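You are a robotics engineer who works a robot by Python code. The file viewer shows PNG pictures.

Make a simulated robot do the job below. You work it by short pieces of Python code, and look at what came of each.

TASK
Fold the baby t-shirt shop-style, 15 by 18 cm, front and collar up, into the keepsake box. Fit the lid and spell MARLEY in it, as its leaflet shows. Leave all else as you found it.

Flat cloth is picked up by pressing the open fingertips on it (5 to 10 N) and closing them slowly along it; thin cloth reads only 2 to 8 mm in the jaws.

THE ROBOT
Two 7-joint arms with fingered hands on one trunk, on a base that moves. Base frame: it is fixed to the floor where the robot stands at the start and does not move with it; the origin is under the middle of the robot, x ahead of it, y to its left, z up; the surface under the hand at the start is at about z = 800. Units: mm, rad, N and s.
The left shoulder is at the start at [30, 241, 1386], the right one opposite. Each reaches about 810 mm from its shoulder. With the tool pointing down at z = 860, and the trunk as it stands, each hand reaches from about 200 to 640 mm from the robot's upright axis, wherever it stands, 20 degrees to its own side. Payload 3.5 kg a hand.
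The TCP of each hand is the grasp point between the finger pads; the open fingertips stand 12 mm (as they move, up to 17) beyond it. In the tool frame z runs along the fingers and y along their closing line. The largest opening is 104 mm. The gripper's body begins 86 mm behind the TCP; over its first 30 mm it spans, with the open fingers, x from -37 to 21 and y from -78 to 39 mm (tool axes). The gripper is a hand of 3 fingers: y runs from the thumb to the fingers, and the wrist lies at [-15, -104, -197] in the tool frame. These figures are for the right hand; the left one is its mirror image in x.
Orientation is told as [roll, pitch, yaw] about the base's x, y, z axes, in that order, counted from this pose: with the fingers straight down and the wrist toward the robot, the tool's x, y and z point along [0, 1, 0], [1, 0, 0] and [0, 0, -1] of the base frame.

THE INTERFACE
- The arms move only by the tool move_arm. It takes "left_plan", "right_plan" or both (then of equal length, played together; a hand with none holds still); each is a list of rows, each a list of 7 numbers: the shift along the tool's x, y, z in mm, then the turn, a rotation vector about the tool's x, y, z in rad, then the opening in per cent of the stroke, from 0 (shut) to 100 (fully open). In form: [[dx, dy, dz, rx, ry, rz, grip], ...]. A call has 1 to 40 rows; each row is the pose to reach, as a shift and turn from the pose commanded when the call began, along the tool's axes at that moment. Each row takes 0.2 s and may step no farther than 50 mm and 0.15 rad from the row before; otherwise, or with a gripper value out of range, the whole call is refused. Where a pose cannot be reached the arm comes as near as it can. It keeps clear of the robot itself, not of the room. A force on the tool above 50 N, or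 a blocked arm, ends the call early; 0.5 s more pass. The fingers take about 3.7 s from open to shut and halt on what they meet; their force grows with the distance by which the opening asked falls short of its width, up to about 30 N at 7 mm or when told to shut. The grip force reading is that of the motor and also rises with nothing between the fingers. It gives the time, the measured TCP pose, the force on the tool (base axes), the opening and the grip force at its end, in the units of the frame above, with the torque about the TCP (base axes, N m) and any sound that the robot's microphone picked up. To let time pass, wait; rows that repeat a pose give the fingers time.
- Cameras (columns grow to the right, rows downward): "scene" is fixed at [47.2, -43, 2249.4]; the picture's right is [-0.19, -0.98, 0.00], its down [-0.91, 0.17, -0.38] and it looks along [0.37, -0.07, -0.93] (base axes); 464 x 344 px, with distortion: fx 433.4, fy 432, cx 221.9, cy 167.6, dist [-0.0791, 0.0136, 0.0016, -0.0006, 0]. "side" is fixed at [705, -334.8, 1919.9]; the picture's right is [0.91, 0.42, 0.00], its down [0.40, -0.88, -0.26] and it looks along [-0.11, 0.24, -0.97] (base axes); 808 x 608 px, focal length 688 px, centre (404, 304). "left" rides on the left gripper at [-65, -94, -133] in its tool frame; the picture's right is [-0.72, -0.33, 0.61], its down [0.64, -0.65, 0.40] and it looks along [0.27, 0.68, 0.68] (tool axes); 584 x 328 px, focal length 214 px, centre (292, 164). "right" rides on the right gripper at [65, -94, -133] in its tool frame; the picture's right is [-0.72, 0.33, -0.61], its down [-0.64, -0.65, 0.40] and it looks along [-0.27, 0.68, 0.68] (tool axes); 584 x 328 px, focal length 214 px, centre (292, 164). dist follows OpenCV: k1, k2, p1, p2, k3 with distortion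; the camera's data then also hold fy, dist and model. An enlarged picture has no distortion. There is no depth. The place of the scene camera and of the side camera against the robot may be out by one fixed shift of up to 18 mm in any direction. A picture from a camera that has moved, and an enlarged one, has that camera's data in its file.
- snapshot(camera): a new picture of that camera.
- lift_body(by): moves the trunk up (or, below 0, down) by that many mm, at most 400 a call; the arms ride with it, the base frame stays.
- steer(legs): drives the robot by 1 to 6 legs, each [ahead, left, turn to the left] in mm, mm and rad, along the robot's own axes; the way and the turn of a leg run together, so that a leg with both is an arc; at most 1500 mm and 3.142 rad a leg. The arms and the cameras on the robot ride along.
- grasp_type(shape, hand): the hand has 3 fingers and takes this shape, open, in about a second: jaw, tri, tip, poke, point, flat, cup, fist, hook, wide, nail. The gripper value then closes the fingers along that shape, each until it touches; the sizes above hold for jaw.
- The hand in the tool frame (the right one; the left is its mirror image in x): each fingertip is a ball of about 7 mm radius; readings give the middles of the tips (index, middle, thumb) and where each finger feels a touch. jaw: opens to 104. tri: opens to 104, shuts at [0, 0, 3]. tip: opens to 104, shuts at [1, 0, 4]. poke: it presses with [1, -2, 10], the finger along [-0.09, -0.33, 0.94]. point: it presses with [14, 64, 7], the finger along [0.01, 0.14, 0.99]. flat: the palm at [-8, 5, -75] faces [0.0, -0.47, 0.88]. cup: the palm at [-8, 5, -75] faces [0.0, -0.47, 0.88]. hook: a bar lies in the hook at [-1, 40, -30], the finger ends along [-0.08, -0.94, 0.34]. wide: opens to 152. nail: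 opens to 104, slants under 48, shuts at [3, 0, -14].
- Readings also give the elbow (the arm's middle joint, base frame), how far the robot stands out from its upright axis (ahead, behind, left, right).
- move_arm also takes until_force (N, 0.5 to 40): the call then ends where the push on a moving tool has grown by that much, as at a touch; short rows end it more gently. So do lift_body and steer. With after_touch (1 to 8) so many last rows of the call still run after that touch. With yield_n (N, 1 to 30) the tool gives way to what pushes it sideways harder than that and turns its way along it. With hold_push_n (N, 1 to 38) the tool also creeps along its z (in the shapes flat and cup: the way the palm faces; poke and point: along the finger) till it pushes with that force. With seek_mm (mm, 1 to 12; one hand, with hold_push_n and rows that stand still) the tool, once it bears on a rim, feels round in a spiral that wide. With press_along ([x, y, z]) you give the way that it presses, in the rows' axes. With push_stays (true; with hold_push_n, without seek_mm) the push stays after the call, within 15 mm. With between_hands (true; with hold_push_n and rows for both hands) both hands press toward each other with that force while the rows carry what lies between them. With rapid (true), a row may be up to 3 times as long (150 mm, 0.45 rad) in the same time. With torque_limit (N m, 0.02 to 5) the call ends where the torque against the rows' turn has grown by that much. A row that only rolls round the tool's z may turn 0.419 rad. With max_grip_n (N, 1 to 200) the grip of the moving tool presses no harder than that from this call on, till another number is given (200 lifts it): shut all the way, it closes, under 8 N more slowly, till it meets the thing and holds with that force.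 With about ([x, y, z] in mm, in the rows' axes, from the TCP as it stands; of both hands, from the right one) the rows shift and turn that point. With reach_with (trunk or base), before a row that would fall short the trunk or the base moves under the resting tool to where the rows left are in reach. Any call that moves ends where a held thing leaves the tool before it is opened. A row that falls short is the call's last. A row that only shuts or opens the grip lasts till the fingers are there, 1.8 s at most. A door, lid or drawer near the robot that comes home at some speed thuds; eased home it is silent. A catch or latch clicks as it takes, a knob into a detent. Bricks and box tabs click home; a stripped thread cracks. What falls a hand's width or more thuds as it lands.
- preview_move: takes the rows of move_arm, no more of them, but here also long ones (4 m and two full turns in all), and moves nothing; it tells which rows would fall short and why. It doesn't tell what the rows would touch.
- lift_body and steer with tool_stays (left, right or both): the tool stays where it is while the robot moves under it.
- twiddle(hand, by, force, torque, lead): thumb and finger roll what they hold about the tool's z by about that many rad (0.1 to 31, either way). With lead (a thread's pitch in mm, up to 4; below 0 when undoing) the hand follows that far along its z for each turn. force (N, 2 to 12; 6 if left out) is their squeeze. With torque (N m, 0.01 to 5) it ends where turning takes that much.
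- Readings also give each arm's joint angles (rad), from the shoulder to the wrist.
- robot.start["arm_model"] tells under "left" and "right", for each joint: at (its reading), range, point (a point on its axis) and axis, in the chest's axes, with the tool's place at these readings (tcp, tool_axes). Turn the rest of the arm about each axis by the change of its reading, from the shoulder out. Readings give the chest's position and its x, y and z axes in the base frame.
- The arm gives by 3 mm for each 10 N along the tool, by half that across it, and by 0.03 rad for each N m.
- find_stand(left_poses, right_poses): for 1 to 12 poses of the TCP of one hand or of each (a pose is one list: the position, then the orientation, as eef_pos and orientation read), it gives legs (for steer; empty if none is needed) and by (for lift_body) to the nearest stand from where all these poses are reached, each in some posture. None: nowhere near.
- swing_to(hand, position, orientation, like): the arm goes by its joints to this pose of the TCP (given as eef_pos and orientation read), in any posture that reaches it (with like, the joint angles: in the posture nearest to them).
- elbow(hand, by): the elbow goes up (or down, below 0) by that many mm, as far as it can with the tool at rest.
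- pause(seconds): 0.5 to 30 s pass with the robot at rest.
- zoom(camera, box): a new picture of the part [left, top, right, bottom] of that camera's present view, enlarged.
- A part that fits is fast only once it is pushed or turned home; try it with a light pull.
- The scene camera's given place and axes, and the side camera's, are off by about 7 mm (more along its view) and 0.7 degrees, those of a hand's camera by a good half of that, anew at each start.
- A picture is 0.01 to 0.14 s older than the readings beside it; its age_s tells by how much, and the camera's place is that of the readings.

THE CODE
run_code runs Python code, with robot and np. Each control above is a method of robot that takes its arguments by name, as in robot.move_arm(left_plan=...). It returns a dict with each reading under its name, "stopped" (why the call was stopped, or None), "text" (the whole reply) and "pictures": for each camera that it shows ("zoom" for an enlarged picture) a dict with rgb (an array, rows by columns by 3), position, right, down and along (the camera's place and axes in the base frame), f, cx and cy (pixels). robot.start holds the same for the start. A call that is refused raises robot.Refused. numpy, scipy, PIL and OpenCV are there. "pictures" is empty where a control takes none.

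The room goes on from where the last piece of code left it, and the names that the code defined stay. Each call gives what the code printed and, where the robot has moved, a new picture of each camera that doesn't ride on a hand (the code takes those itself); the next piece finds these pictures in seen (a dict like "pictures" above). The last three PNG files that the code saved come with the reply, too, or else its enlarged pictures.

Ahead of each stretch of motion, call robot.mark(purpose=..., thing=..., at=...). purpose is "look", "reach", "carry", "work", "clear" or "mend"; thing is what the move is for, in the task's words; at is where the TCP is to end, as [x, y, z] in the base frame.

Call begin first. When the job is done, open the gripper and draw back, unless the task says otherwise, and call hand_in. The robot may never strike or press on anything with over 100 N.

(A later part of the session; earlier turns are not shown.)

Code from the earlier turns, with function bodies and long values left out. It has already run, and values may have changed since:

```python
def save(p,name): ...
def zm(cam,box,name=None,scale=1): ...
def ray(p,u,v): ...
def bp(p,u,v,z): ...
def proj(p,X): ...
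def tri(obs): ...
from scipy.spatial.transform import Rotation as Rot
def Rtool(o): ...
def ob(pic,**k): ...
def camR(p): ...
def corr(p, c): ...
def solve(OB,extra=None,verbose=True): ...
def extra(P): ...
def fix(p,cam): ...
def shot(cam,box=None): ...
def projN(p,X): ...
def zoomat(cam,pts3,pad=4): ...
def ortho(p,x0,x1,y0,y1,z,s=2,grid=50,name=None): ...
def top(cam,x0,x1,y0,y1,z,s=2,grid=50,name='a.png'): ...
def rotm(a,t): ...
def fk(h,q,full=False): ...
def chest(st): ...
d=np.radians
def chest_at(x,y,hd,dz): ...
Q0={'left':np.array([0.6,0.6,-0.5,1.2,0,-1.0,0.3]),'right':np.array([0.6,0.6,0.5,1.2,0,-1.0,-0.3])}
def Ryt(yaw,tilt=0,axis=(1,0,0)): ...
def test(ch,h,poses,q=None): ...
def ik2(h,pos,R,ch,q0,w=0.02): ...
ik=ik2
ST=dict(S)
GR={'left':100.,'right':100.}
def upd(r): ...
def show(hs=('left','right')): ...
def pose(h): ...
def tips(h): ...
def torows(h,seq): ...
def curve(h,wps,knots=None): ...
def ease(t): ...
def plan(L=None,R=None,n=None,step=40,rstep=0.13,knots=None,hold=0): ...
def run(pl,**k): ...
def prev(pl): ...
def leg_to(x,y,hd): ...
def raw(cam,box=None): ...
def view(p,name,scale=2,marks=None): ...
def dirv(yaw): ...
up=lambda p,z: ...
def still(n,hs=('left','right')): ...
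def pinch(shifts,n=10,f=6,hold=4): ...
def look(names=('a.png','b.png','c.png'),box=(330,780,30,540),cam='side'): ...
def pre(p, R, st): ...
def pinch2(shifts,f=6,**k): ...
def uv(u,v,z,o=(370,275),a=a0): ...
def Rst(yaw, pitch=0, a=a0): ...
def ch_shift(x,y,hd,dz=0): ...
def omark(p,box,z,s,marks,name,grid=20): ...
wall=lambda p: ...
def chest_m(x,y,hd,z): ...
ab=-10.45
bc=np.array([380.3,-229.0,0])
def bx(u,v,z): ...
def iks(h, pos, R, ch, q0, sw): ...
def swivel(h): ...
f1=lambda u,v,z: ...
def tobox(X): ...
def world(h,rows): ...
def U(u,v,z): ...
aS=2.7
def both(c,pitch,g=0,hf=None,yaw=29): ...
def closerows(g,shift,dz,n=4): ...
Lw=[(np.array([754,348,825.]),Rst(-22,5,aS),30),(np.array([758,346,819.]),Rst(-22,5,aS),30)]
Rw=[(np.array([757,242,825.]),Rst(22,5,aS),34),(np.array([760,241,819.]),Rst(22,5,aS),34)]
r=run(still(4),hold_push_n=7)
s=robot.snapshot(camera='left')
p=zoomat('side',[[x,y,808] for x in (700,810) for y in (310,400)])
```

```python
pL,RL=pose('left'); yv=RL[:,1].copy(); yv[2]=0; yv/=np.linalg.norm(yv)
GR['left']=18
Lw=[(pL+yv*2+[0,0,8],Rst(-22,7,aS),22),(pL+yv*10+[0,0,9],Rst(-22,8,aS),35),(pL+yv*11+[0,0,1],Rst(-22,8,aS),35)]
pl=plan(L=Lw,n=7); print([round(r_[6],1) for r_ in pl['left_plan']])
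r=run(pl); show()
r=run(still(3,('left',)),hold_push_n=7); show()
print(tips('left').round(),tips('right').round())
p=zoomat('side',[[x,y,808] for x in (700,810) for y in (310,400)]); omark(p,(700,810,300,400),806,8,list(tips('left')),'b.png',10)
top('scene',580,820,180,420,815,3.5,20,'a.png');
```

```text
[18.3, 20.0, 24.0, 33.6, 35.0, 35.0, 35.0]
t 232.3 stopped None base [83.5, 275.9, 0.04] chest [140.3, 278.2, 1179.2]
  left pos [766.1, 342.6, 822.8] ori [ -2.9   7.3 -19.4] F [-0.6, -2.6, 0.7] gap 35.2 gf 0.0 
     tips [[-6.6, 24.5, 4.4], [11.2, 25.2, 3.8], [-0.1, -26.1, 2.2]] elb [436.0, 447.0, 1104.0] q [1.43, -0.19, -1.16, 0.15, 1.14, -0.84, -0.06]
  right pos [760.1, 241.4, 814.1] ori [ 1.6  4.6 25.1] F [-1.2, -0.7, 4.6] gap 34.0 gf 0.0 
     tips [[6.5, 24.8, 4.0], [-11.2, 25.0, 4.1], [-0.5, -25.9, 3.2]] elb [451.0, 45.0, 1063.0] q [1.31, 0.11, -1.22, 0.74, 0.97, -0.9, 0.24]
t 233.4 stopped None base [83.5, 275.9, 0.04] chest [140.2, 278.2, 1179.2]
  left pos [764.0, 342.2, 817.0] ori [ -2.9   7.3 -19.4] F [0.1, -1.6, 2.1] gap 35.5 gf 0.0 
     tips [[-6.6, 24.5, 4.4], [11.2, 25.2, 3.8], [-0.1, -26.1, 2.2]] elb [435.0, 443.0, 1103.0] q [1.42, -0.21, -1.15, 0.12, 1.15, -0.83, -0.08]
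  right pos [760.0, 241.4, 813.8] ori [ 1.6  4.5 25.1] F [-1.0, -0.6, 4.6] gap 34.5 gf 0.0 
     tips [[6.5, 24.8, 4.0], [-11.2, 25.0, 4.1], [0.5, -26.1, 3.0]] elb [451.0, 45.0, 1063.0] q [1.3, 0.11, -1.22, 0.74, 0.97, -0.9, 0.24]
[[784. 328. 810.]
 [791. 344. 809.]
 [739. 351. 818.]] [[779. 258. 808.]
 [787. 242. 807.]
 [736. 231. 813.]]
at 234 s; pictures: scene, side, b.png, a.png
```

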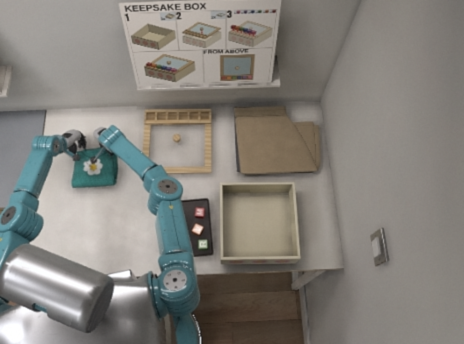

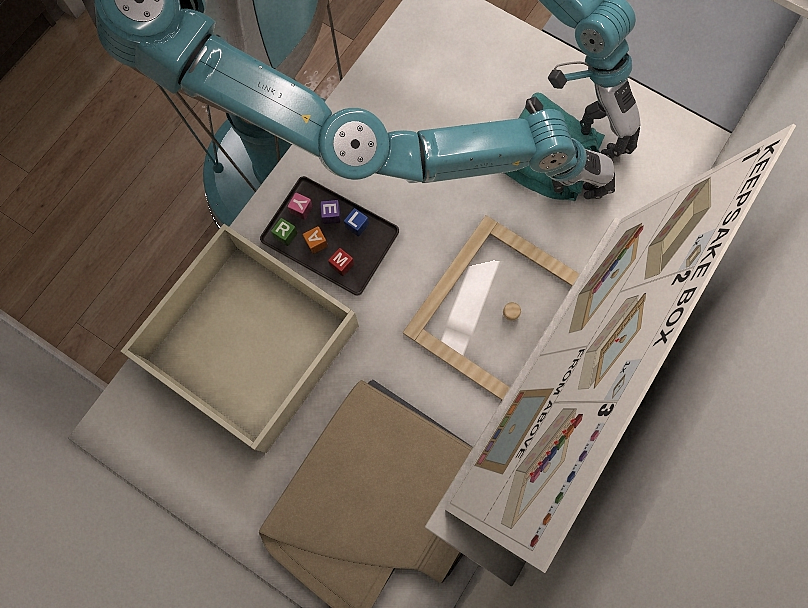

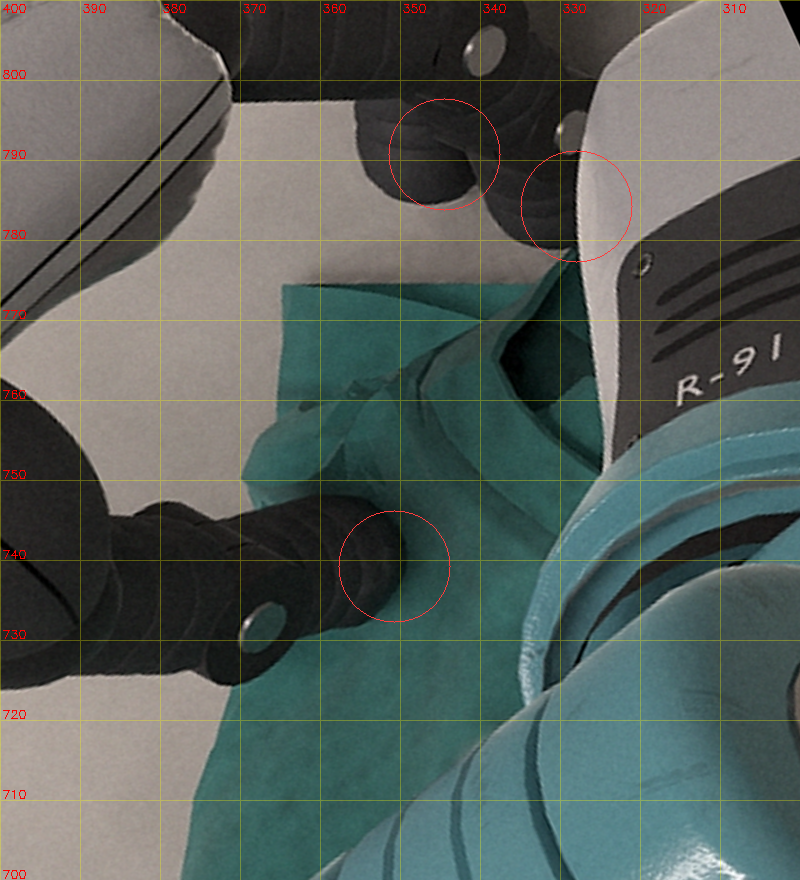

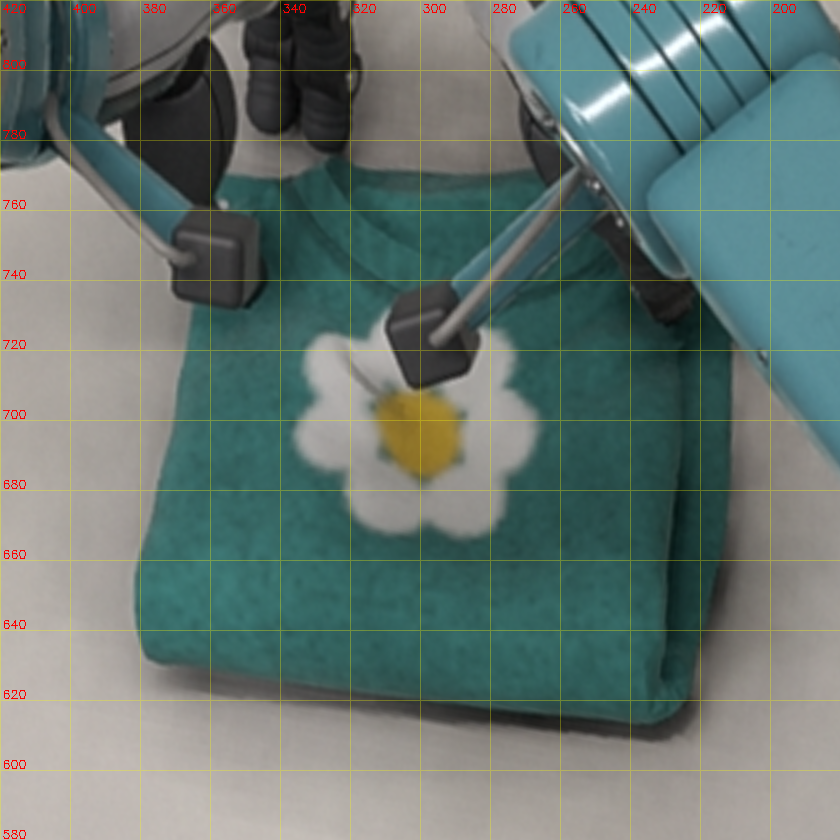

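```python
def closeworld(h,g,shift,dzs,dpitch,n=6):
    p,R=pose(h); yv=R[:,1].copy(); yv[2]=0; yv/=np.linalg.norm(yv)
    gs=[g+(12.8-g)*(i+1)/n for i in range(n)]+[0]*6
    ge=gs[:n]+[8,3.5,0,0,0,0]; rows=[]
    ax=np.cross([0,0,1.],yv)
    for i,(gg,e) in enumerate(zip(gs,ge)):
        f=1-e/g; dz=np.interp(f,[0,0.2,1],[0,dzs[0],dzs[1]])
        w=yv*shift*f+[0,0,-dz]
        rows.append(list(R.T@w)+list(R.T@(ax*d(dpitch)*f))+[gg])
    return [[float(x) for x in r_] for r_ in rows]
pl={'left_plan':closeworld('left',35,-21,(2.5,4),-3),'right_plan':closeworld('right',34,-20,(0.5,1.5),-1)}
robot.mark(purpose='reach',thing='baby t-shirt',at=[744,349,814])
r=run(pl); show()
print(tips('left').round(),tips('right').round())
p=zoomat('side',[[x,y,812] for x in (700,810) for y in (310,400)]); view(p,'b.png',1)
p=zoomat('side',[[x,y,812] for x in (700,810) for y in (195,285)]); view(p,'c.png',1)
view(shot('right'),'a.png',2)
```

```text
t 236.4 stopped None base [83.5, 275.9, 0.04] chest [139.7, 278.0, 1179.4]
  left pos [745.6, 348.4, 815.9] ori [ -3.    4.2 -19.4] F [1.0, -3.2, 7.5] gap 6.2 gf 30.4 
     tips [[-6.4, 12.1, 4.1], [10.2, 9.0, 3.0], [-1.1, -4.2, 0.3]] elb [432.0, 542.0, 1066.0] q [1.32, 0.13, -1.32, 0.82, 1.01, -0.88, 0.36]
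  right pos [741.4, 232.3, 812.5] ori [ 1.8  3.5 24.5] F [0.0, 0.2, 5.8] gap 6.2 gf 30.2 
     tips [[6.7, 9.8, 4.1], [-11.3, 11.1, 4.1], [-3.4, 2.0, -2.0]] elb [444.0, 9.0, 1050.0] q [1.26, 0.22, -1.23, 0.97, 0.9, -0.93, 0.38]
[[755. 338. 811.]
 [757. 355. 812.]
 [741. 349. 816.]] [[747. 242. 808.]
 [756. 227. 807.]
 [745. 230. 814.]]
at 238 s; pictures: scene, side, b.png, c.png, a.png
```

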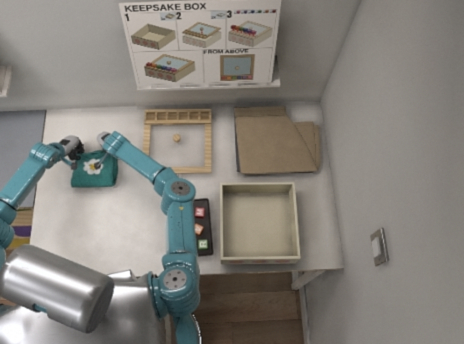

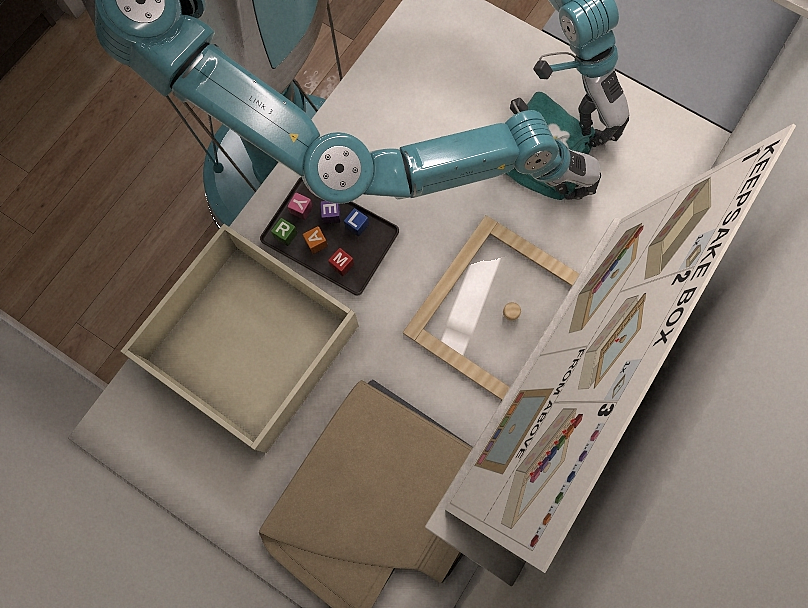

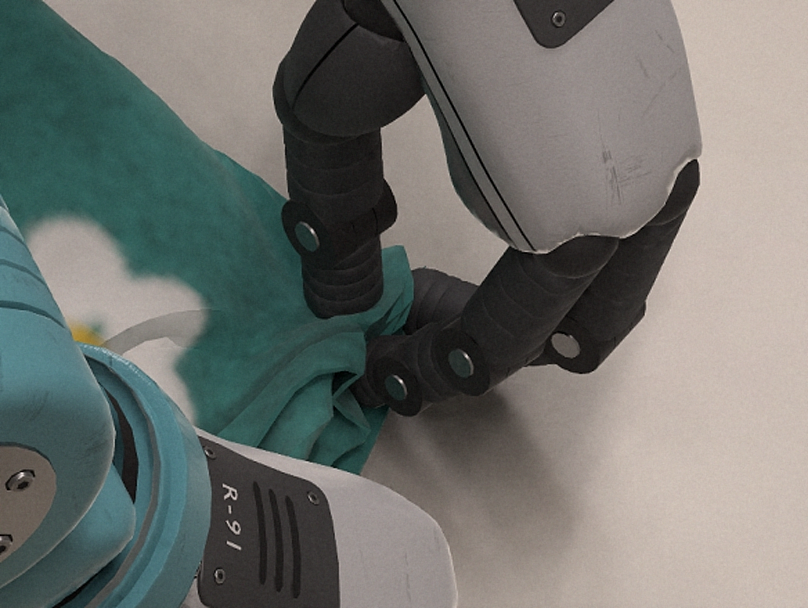

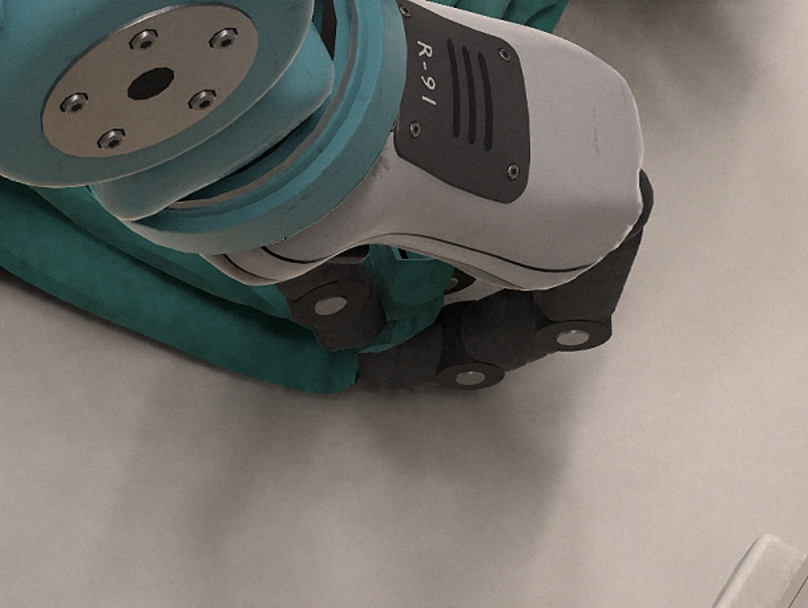

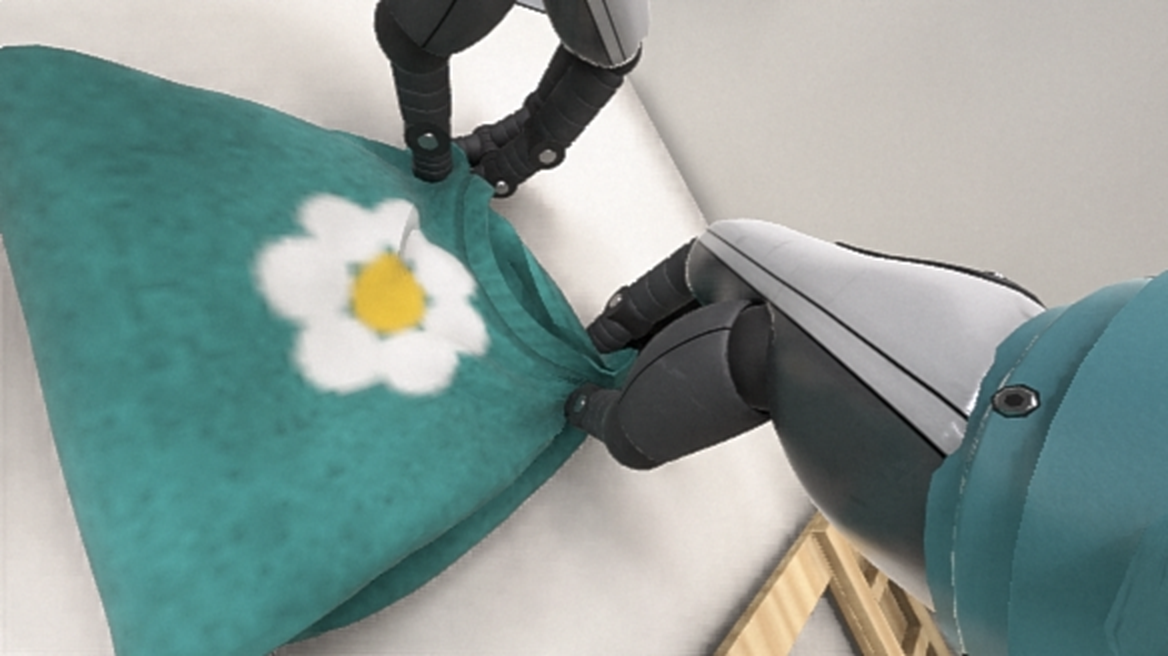

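```python
pL,RL=pose('left'); pR,RR=pose('right')
robot.mark(purpose='carry',thing='baby t-shirt',at=[740,290,860])
r=run(plan(L=[(pL+[-7,0,46],RL,0)],R=[(pR+[-7,0,48],RR,0)],n=5)); show()
p=zoomat('side',[[x,y,z] for x in (600,790) for y in (200,390) for z in (805,860)]); view(p,'a.png',1)
view(shot('right'),'b.png',2); view(shot('left'),'c.png',2)
```

```text
t 239.8 stopped None base [83.5, 275.9, 0.04] chest [140.7, 278.2, 1179.3]
  left pos [738.9, 349.3, 857.8] ori [ -3.    4.5 -19.3] F [0.0, -1.7, 0.0] gap 3.2 gf 29.9 
     tips [[-8.6, 12.6, 3.8], [12.1, 8.3, 2.6], [-1.6, -2.5, 1.1]] elb [435.0, 563.0, 1080.0] q [1.37, 0.2, -1.3, 0.99, 0.99, -1.0, 0.45]
  right pos [734.4, 232.2, 858.0] ori [ 1.7  3.7 24.5] F [-0.4, 0.1, 0.2] gap 6.0 gf 29.6 
     tips [[6.7, 9.8, 4.1], [-11.3, 11.1, 4.1], [-3.4, 2.0, -2.0]] elb [448.0, -8.0, 1065.0] q [1.3, 0.28, -1.2, 1.13, 0.9, -1.06, 0.44]
at 240 s; pictures: scene, side, a.png, b.png, c.png
```

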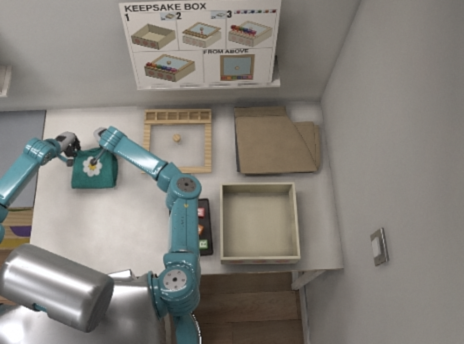

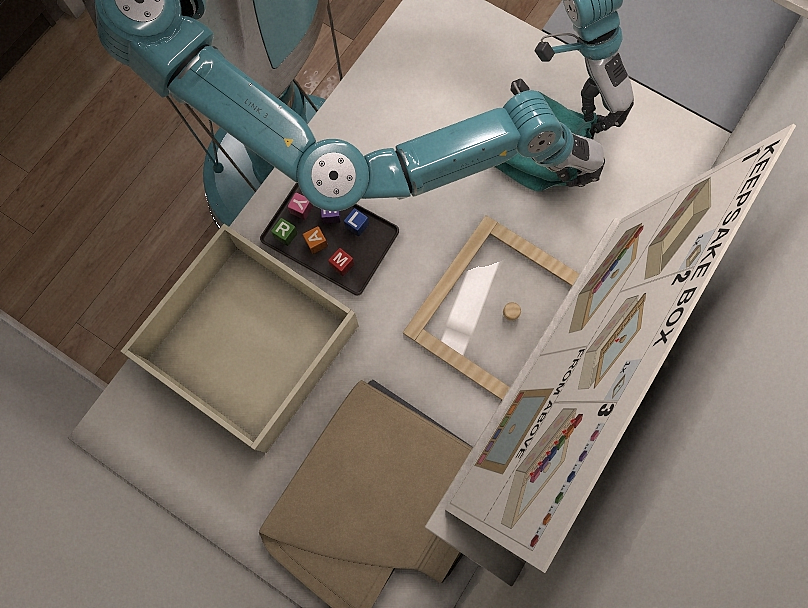

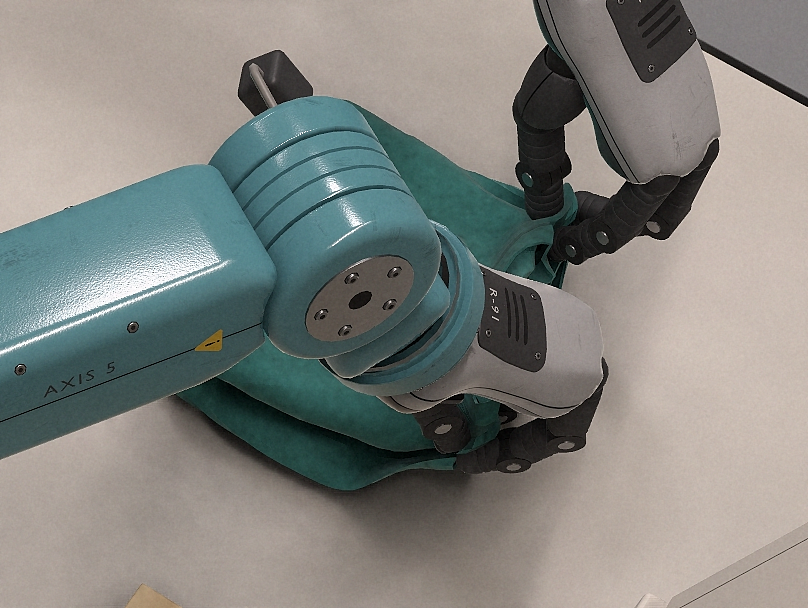

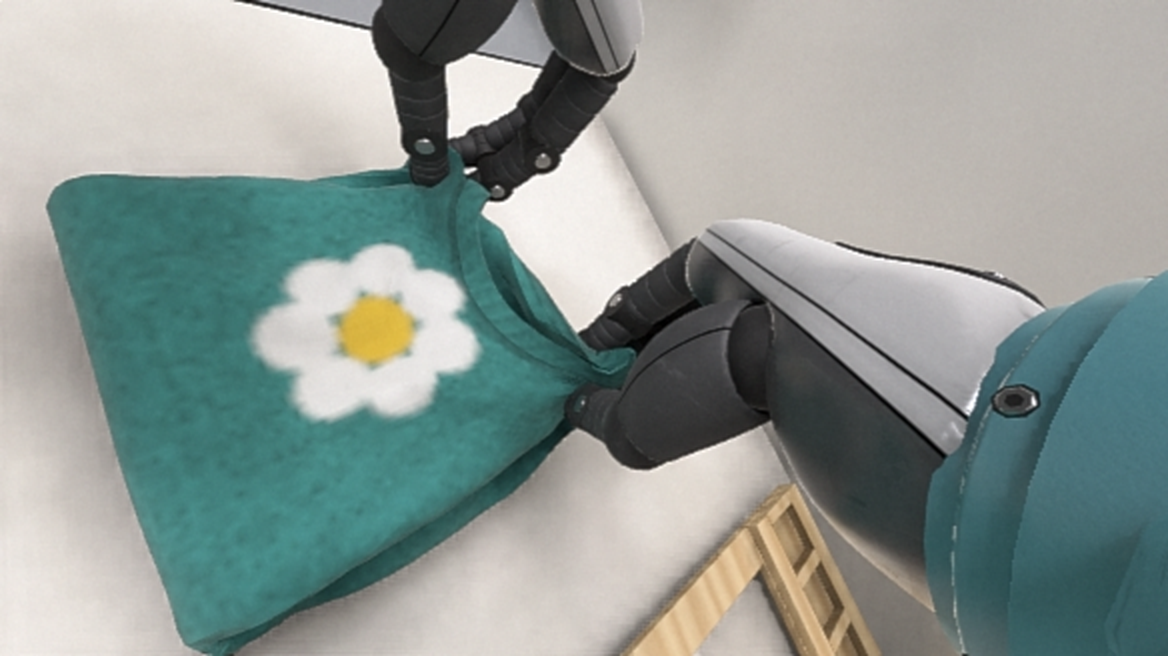

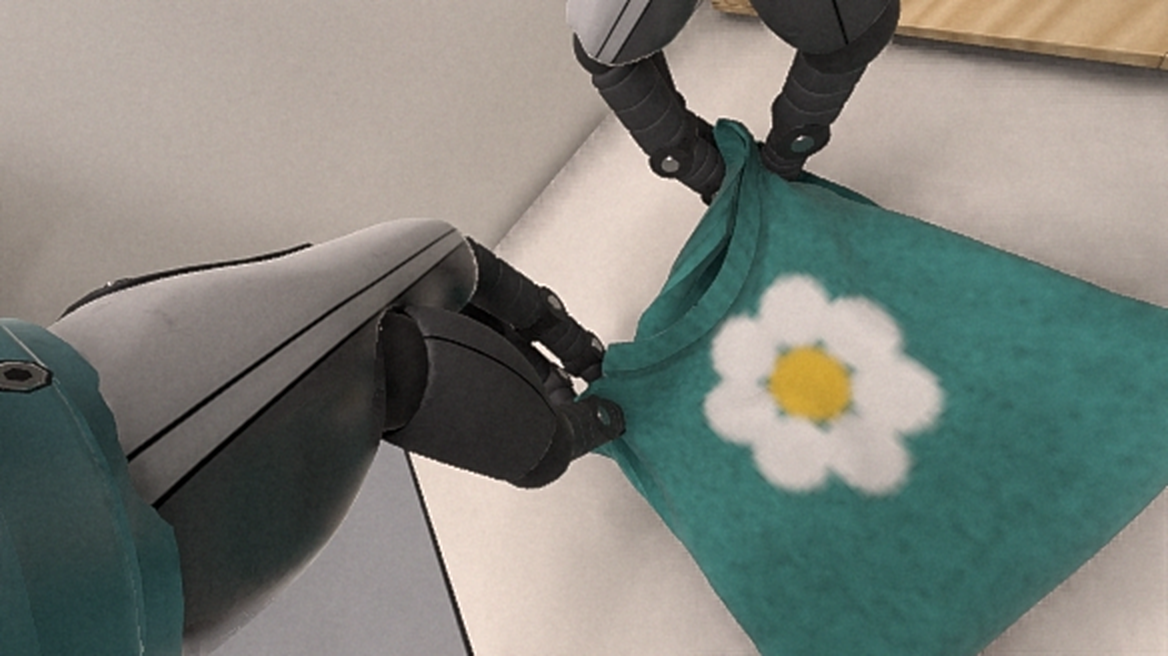

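```python
pL,RL=pose('left'); pR,RR=pose('right')
r=run(plan(L=[(pL+[-18,0,32],RL,0),(pL+[-50,2,60],RL,0)],R=[(pR+[-18,0,34],RR,0),(pR+[-52,2,66],RR,0)],n=5)); show()
p=zoomat('side',[[x,y,z] for x in (600,790) for y in (200,390) for z in (805,900)]); view(p,'a.png',1)
view(shot('right'),'b.png',2); view(shot('left'),'c.png',2)
print(ab,bc)
```

```text
t 241.4 stopped None base [83.5, 275.9, 0.04] chest [140.4, 278.2, 1180.3]
  left pos [688.4, 351.9, 917.8] ori [ -3.    4.4 -19.3] F [-0.5, -1.5, 0.5] gap 3.2 gf 29.9 
     tips [[-8.6, 12.6, 3.8], [12.1, 8.3, 2.6], [-1.6, -2.5, 1.1]] elb [428.0, 614.0, 1100.0] q [1.43, 0.37, -1.3, 1.41, 0.97, -1.19, 0.67]
  right pos [682.6, 234.2, 924.3] ori [ 1.7  3.7 24.5] F [-0.7, 0.3, -0.5] gap 6.0 gf 29.8 
     tips [[6.7, 9.8, 4.1], [-11.3, 11.1, 4.1], [-3.4, 2.0, -2.0]] elb [445.0, -46.0, 1084.0] q [1.35, 0.41, -1.19, 1.51, 0.9, -1.27, 0.64]
-10.45 [ 380.3 -229.     0. ]
at 242 s; pictures: scene, side, a.png, b.png, c.png
```

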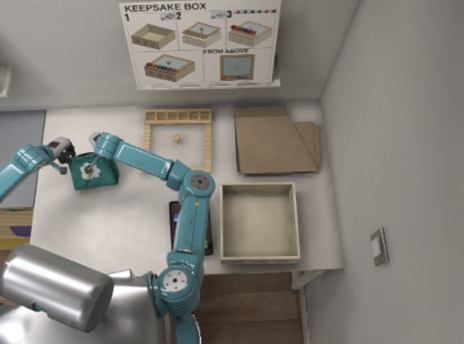

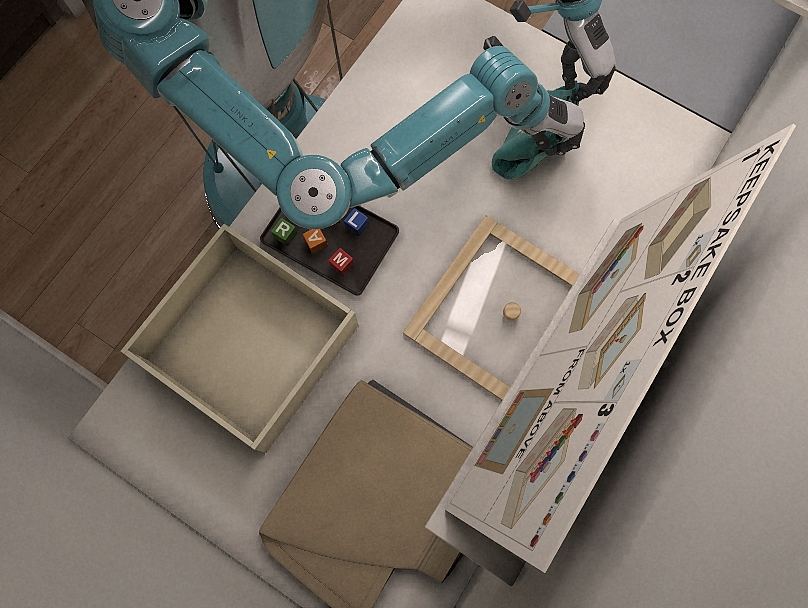

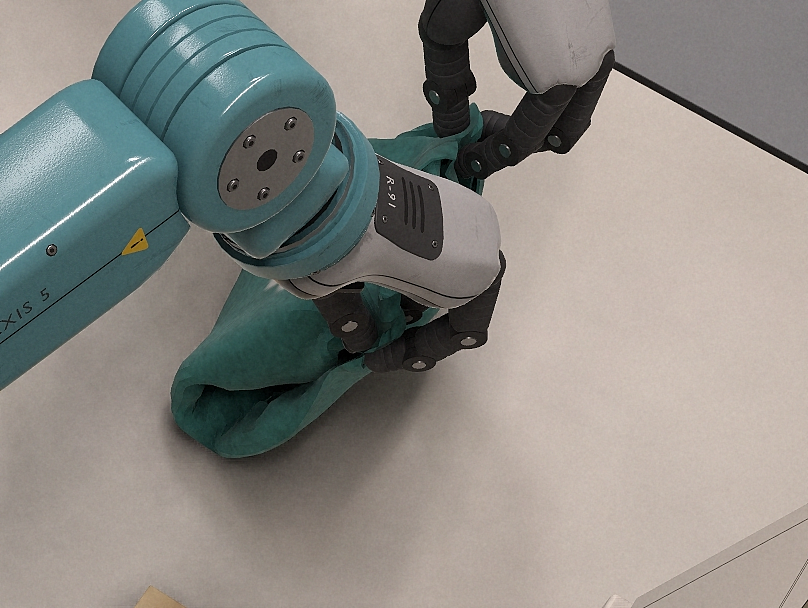

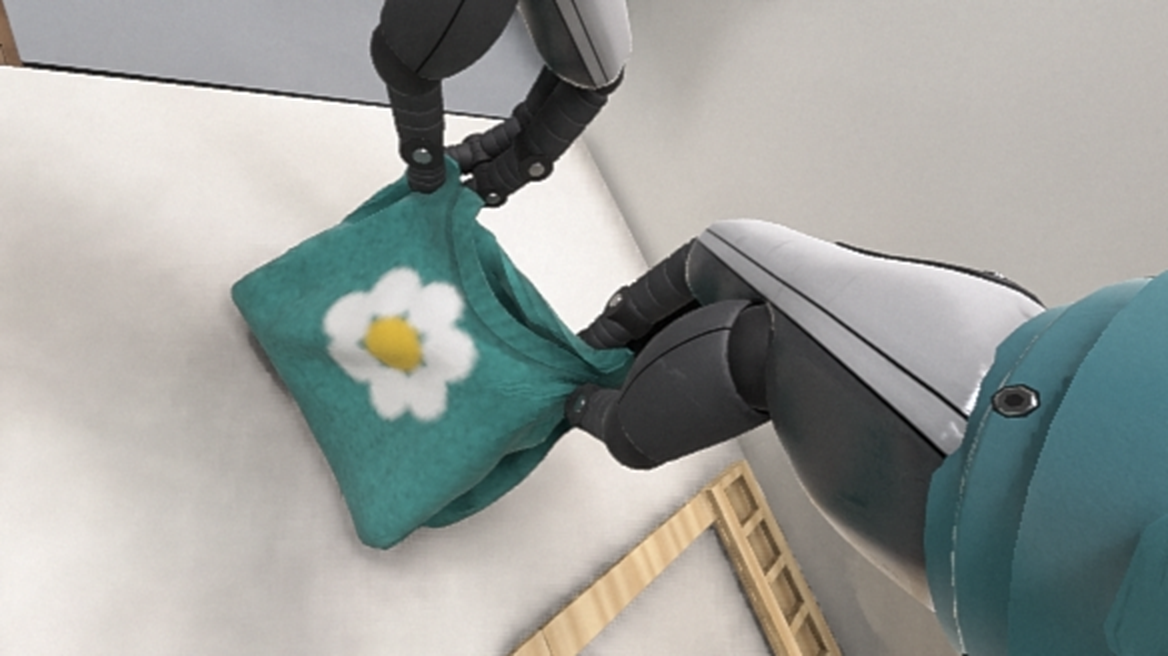

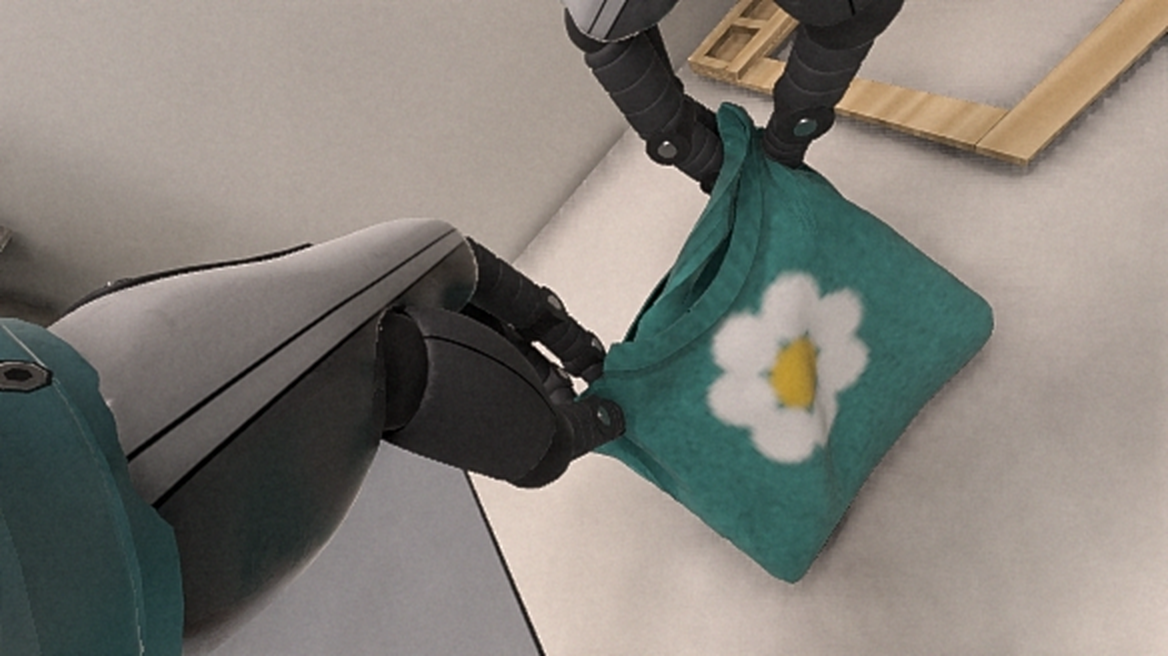

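```python
ab=-9.89; bc=np.array([380.25,-230.9,0.])
print(bx(0,0,0),bx(100,0,0))
def inbox(u,z,pitch,g=0,yl=-19,yr=25,hv=59,du=4,v0=0,dz=0):
    return (bx(u-du,v0+hv,z-dz),Rst(yl,pitch,ab),g),(bx(u+du,v0-hv,z+dz),Rst(yr,pitch,ab),g)
for st in [(10,85,d(-31),1400),(10,85,d(-31),1340),(20,70,d(-34),1400)]:
    print(st); ch=chest_m(*st)
    P_=[inbox(-75,1075,4),inbox(-80,950,4),inbox(-40,890,0),inbox(10,832,0),inbox(65,832,-12)]
    for i,h in enumerate(('left','right')):
        q=Q0[h]
        for w in P_:
            q,e,er,Ps,m=ik(h,w[i][0],w[i][1],ch,q)
            print(h,w[i][0].round(),'err %.0f %.2f m %.2f'%(e,er,m),np.round(q,2).tolist(),'elb',Ps[3].round(),'wall %.0f'%wall(Ps[3]))
```

```text
[ 380.2 -230.9    0. ] [ 478.8 -248.1    0. ]
(10, 85, np.float64(-0.5410520681182421), 1400)
left [ 313. -159. 1075.] err 0 0.00 m 0.39 [1.29, 0.09, -1.69, 1.81, 0.67, -1.61, 1.8] elb [ 404.  129. 1306.] wall 641
left [ 308. -158.  950.] err 0 0.00 m 0.44 [1.08, 0.04, -1.86, 1.55, 0.46, -1.38, 1.85] elb [ 373.  130. 1245.] wall 637
left [ 347. -165.  890.] err 0 0.00 m 0.40 [0.98, 0.0, -1.9, 1.26, 0.33, -1.2, 1.82] elb [ 351.  129. 1219.] wall 633
left [ 396. -174.  832.] err 0 0.00 m 0.31 [0.76, -0.09, -1.6, 0.79, 0.13, -0.9, 1.55] elb [ 300.  126. 1180.] wall 622
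left [ 450. -183.  832.] err 0 0.00 m 0.15 [0.74, -0.25, -1.58, 0.4, -0.17, -0.73, 1.7] elb [ 267.   93. 1186.] wall 584
right [ 300. -277. 1075.] err 0 0.00 m 0.40 [0.4, 0.35, -0.29, 1.92, 0.73, -1.61, -0.27] elb [ -27. -286. 1145.] wall 165
right [ 295. -276.  950.] err 0 0.00 m 0.73 [0.24, 0.33, -0.33, 1.67, 0.67, -1.25, -0.46] elb [ -59. -258. 1124.] wall 189
right [ 335. -283.  890.] err 0 0.00 m 0.64 [0.31, 0.24, -0.36, 1.34, 0.69, -0.99, -0.64] elb [ -28. -245. 1124.] wall 206
right [ 384. -291.  832.] err 0 0.00 m 0.49 [0.57, 0.09, -0.39, 0.7, 0.84, -0.72, -0.94] elb [  55. -240. 1156.] wall 223
right [ 438. -301.  832.] err 6 0.02 m 0.17 [0.77, -0.02, -0.43, 0.2, 1.52, -0.45, -1.68] elb [ 110. -237. 1197.] wall 235
(10, 85, np.float64(-0.5410520681182421), 1340)
left [ 313. -159. 1075.] err 0 0.00 m 0.39 [1.57, 0.08, -1.73, 1.92, 0.91, -1.61, 1.92] elb [ 424.  111. 1318.] wall 626
left [ 308. -158.  950.] err 0 0.00 m 0.43 [1.35, 0.03, -1.94, 1.74, 0.66, -1.45, 1.99] elb [ 405.  106. 1247.] wall 619
left [ 347. -165.  890.] err 0 0.00 m 0.42 [1.24, 0.02, -2.01, 1.53, 0.5, -1.32, 1.95] elb [ 393.  112. 1213.] wall 622
left [ 396. -174.  832.] err 0 0.00 m 0.40 [1.13, -0.0, -2.01, 1.2, 0.45, -1.08, 1.84] elb [ 376.  115. 1183.] wall 622
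left [ 450. -183.  832.] err 0 0.00 m 0.39 [0.99, -0.01, -1.85, 1.03, 0.13, -1.09, 1.76] elb [ 356.  123. 1154.] wall 627
right [ 300. -277. 1075.] err 0 0.00 m 0.40 [0.62, 0.56, -0.45, 2.04, 0.94, -1.61, -0.01] elb [ -19. -353. 1131.] wall 100
right [ 295. -276.  950.] err 0 0.00 m 0.64 [0.37, 0.54, -0.49, 1.88, 0.79, -1.3, -0.19] elb [ -61. -319. 1094.] wall 127
right [ 335. -283.  890.] err 0 0.00 m 0.84 [0.39, 0.44, -0.54, 1.6, 0.75, -1.06, -0.35] elb [ -41. -299. 1083.] wall 150
right [ 384. -291.  832.] err 0 0.00 m 0.68 [0.53, 0.27, -0.58, 1.16, 0.79, -0.88, -0.55] elb [  19. -279. 1087.] wall 180
right [ 438. -301.  832.] err 0 0.00 m 0.59 [0.58, 0.19, -0.55, 0.94, 0.95, -0.62, -0.83] elb [  46. -266. 1093.] wall 196
(20, 70, np.float64(-0.5934119456780721), 1400)
left [ 313. -159. 1075.] err 0 0.00 m 0.39 [1.37, 0.15, -1.78, 1.93, 0.73, -1.61, 1.95] elb [ 430.  104. 1327.] wall 620
left [ 308. -158.  950.] err 0 0.00 m 0.49 [1.15, 0.09, -1.97, 1.67, 0.5, -1.41, 2.0] elb [ 400.  103. 1261.] wall 614
left [ 347. -165.  890.] err 0 0.00 m 0.46 [1.05, 0.06, -2.01, 1.4, 0.36, -1.25, 1.97] elb [ 382.  106. 1233.] wall 615
left [ 396. -174.  832.] err 0 0.00 m 0.40 [0.94, -0.0, -2.0, 1.0, 0.33, -0.96, 1.87] elb [ 355.  102. 1207.] wall 607
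left [ 450. -183.  832.] err 0 0.00 m 0.36 [0.75, -0.04, -1.66, 0.77, -0.11, -0.94, 1.75] elb [ 320.  110. 1175.] wall 609
right [ 300. -277. 1075.] err 0 0.00 m 0.40 [0.42, 0.33, -0.36, 1.94, 0.72, -1.61, -0.25] elb [ -27. -293. 1144.] wall 158
right [ 295. -276.  950.] err 0 0.00 m 0.71 [0.25, 0.3, -0.4, 1.69, 0.64, -1.26, -0.44] elb [ -60. -262. 1122.] wall 184
right [ 335. -283.  890.] err 0 0.00 m 0.62 [0.31, 0.22, -0.42, 1.35, 0.66, -0.99, -0.61] elb [ -30. -250. 1123.] wall 200
right [ 384. -291.  832.] err 0 0.00 m 0.45 [0.55, 0.05, -0.44, 0.73, 0.8, -0.73, -0.91] elb [  52. -245. 1152.] wall 218
right [ 438. -301.  832.] err 5 0.01 m 0.17 [0.77, -0.06, -0.54, 0.21, 1.58, -0.44, -1.66] elb [ 110. -242. 1196.] wall 229
at 242 s; pictures: none, as the robot has not moved
```

```python
st=(12,85,d(-32))
robot.mark(purpose='carry',thing='baby t-shirt',at=[float(v) for v in bx(-70,0,1075)])
r=upd(robot.lift_body(by=195)); show()
wl,wr=inbox(-65,1075,4,dz=4)
pl_t=pre(wl[0],wl[1],st); pr_t=pre(wr[0],wr[1],st)
print(pl_t[0],pr_t[0])
pl=plan(L=[(pl_t[0],pl_t[1],0)],R=[(pr_t[0],pr_t[1],0)],n=12); prev(pl)
print([round(float(np.linalg.norm(a-b))) for a,b in zip(world('left',pl['left_plan']),world('right',pl['right_plan']))])
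view(shot('right'),'b.png',2); view(shot('left'),'c.png',2)
```

```text
t 244.5 stopped None base [83.5, 275.9, 0.04] chest [98.7, 276.5, 1374.3]
  left pos [688.7, 351.5, 1111.7] ori [ -2.9   4.1 -19.3] F [-0.4, -1.7, 0.3] gap 3.2 gf 30.2 
     tips [[-8.6, 12.6, 3.8], [12.1, 8.3, 2.6], [-1.6, -2.5, 1.1]] elb [385.0, 558.0, 1255.0] q [1.14, 0.17, -0.89, 1.15, 0.74, -1.3, 0.35]
  right pos [682.3, 234.4, 1117.9] ori [ 1.8  3.8 24.6] F [0.0, 0.5, 0.2] gap 6.0 gf 30.2 
     tips [[6.7, 9.8, 4.1], [-11.3, 11.1, 4.1], [-3.4, 2.0, -2.0]] elb [401.0, 5.0, 1246.1] q [1.1, 0.22, -0.85, 1.26, 0.71, -1.35, 0.35]
[ 478.5  247.6 1071. ] [ 534.5  143.5 1079. ]
{'left_plan': 12, 'right_plan': 12} every row is in reach
left fingertips at the last pose, as now bent (base frame): [[490.0, 241.0, 1068.0], [484.0, 261.0, 1069.0], [475.0, 247.0, 1072.0]]
right fingertips at the last pose, as now bent (base frame): [[536.0, 155.0, 1076.0], [551.0, 145.0, 1075.0], [539.0, 143.0, 1082.0]]
[117, 116, 115, 114, 114, 114, 114, 115, 116, 117, 118, 119]
at 245 s; pictures: scene, side, b.png, c.png
```

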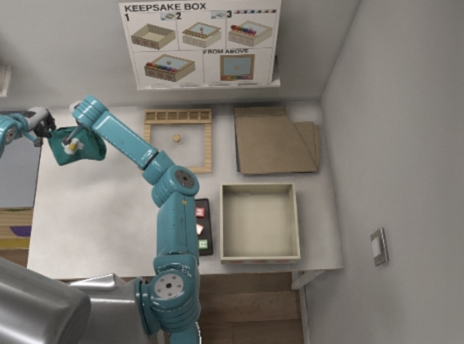

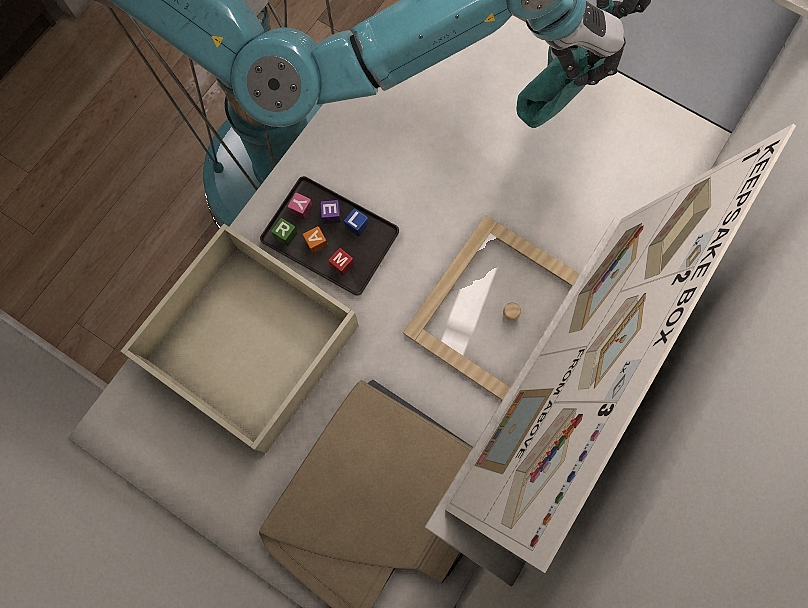

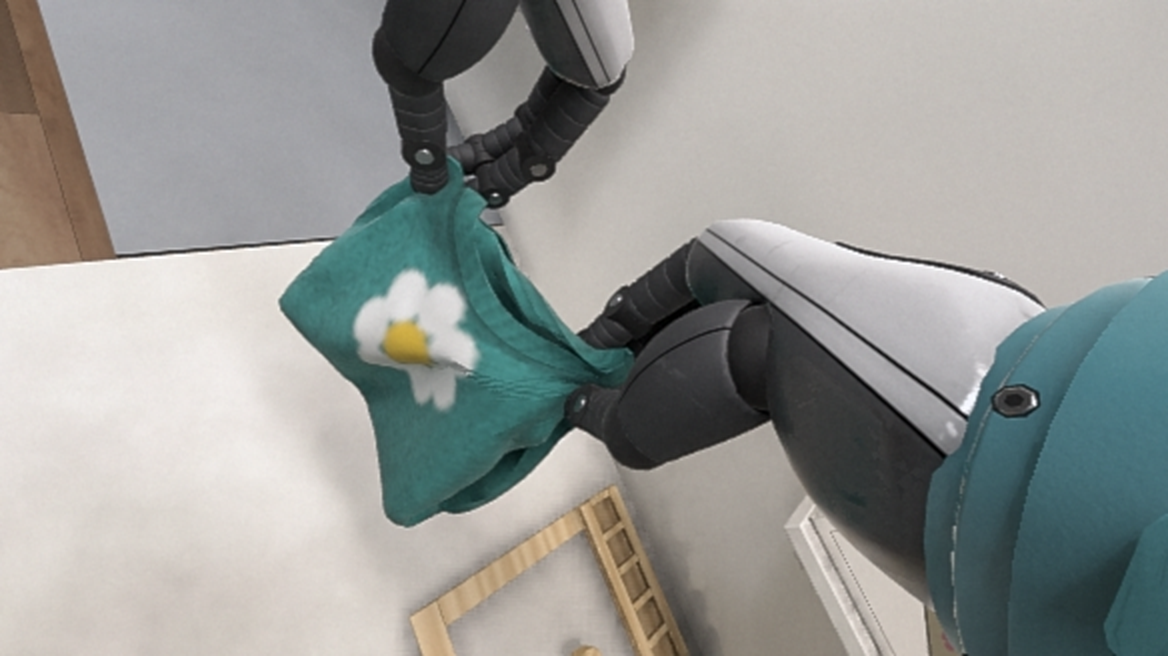

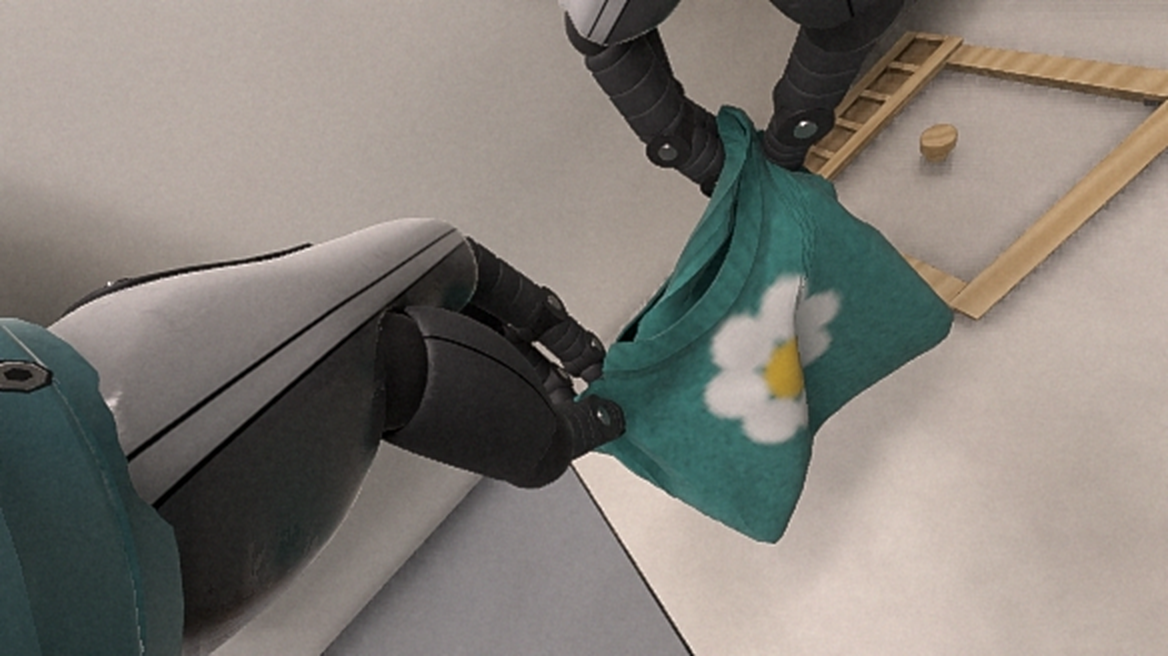

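```python
def post(p,st):
    bx_,by_,bh=ST['robot x, y, heading']; Rz=Rot.from_euler('z',st[2]-bh).as_matrix()
    return Rz@(np.array(p,float)-[bx_,by_,0])+[st[0],st[1],0]
pl=plan(L=[(pl_t[0],pl_t[1],0)],R=[(pr_t[0],pr_t[1],0)],n=13)
r=run(pl); show()
e=post(ST['right_elbow'],st); print(e.round(),wall(e),np.linalg.norm(e-[184,-485,1157]))
pr=shot('right'); pl_=shot('left'); view(pr,'b.png',2); view(pl_,'c.png',2)
```

```text
t 247.8 stopped None base [83.5, 275.9, 0.04] chest [98.7, 276.6, 1374.0]
  left pos [478.1, 247.8, 1072.9] ori [-1.3  3.8  5.2] F [1.7, -2.2, -0.3] gap 1.5 gf 29.7 
     tips [[-7.2, 10.4, 5.8], [12.3, 6.6, 2.0], [-1.6, -2.5, 1.1]] elb [349.0, 523.0, 1189.0] q [0.92, 0.08, -1.26, 1.87, 0.33, -1.89, 1.4]
  right pos [534.9, 143.1, 1079.8] ori [ 1.7  3.4 49.3] F [-0.7, 0.4, 0.0] gap 6.0 gf 29.5 
     tips [[6.7, 9.8, 4.1], [-11.3, 11.1, 4.1], [-3.4, 2.0, -2.0]] elb [308.0, -137.0, 1202.0] q [0.73, 0.71, -0.75, 1.95, 1.02, -1.33, 0.06]
[ -35. -383. 1202.] 68.59289916768262 246.04141806453586
at 248 s; pictures: scene, side, b.png, c.png
```

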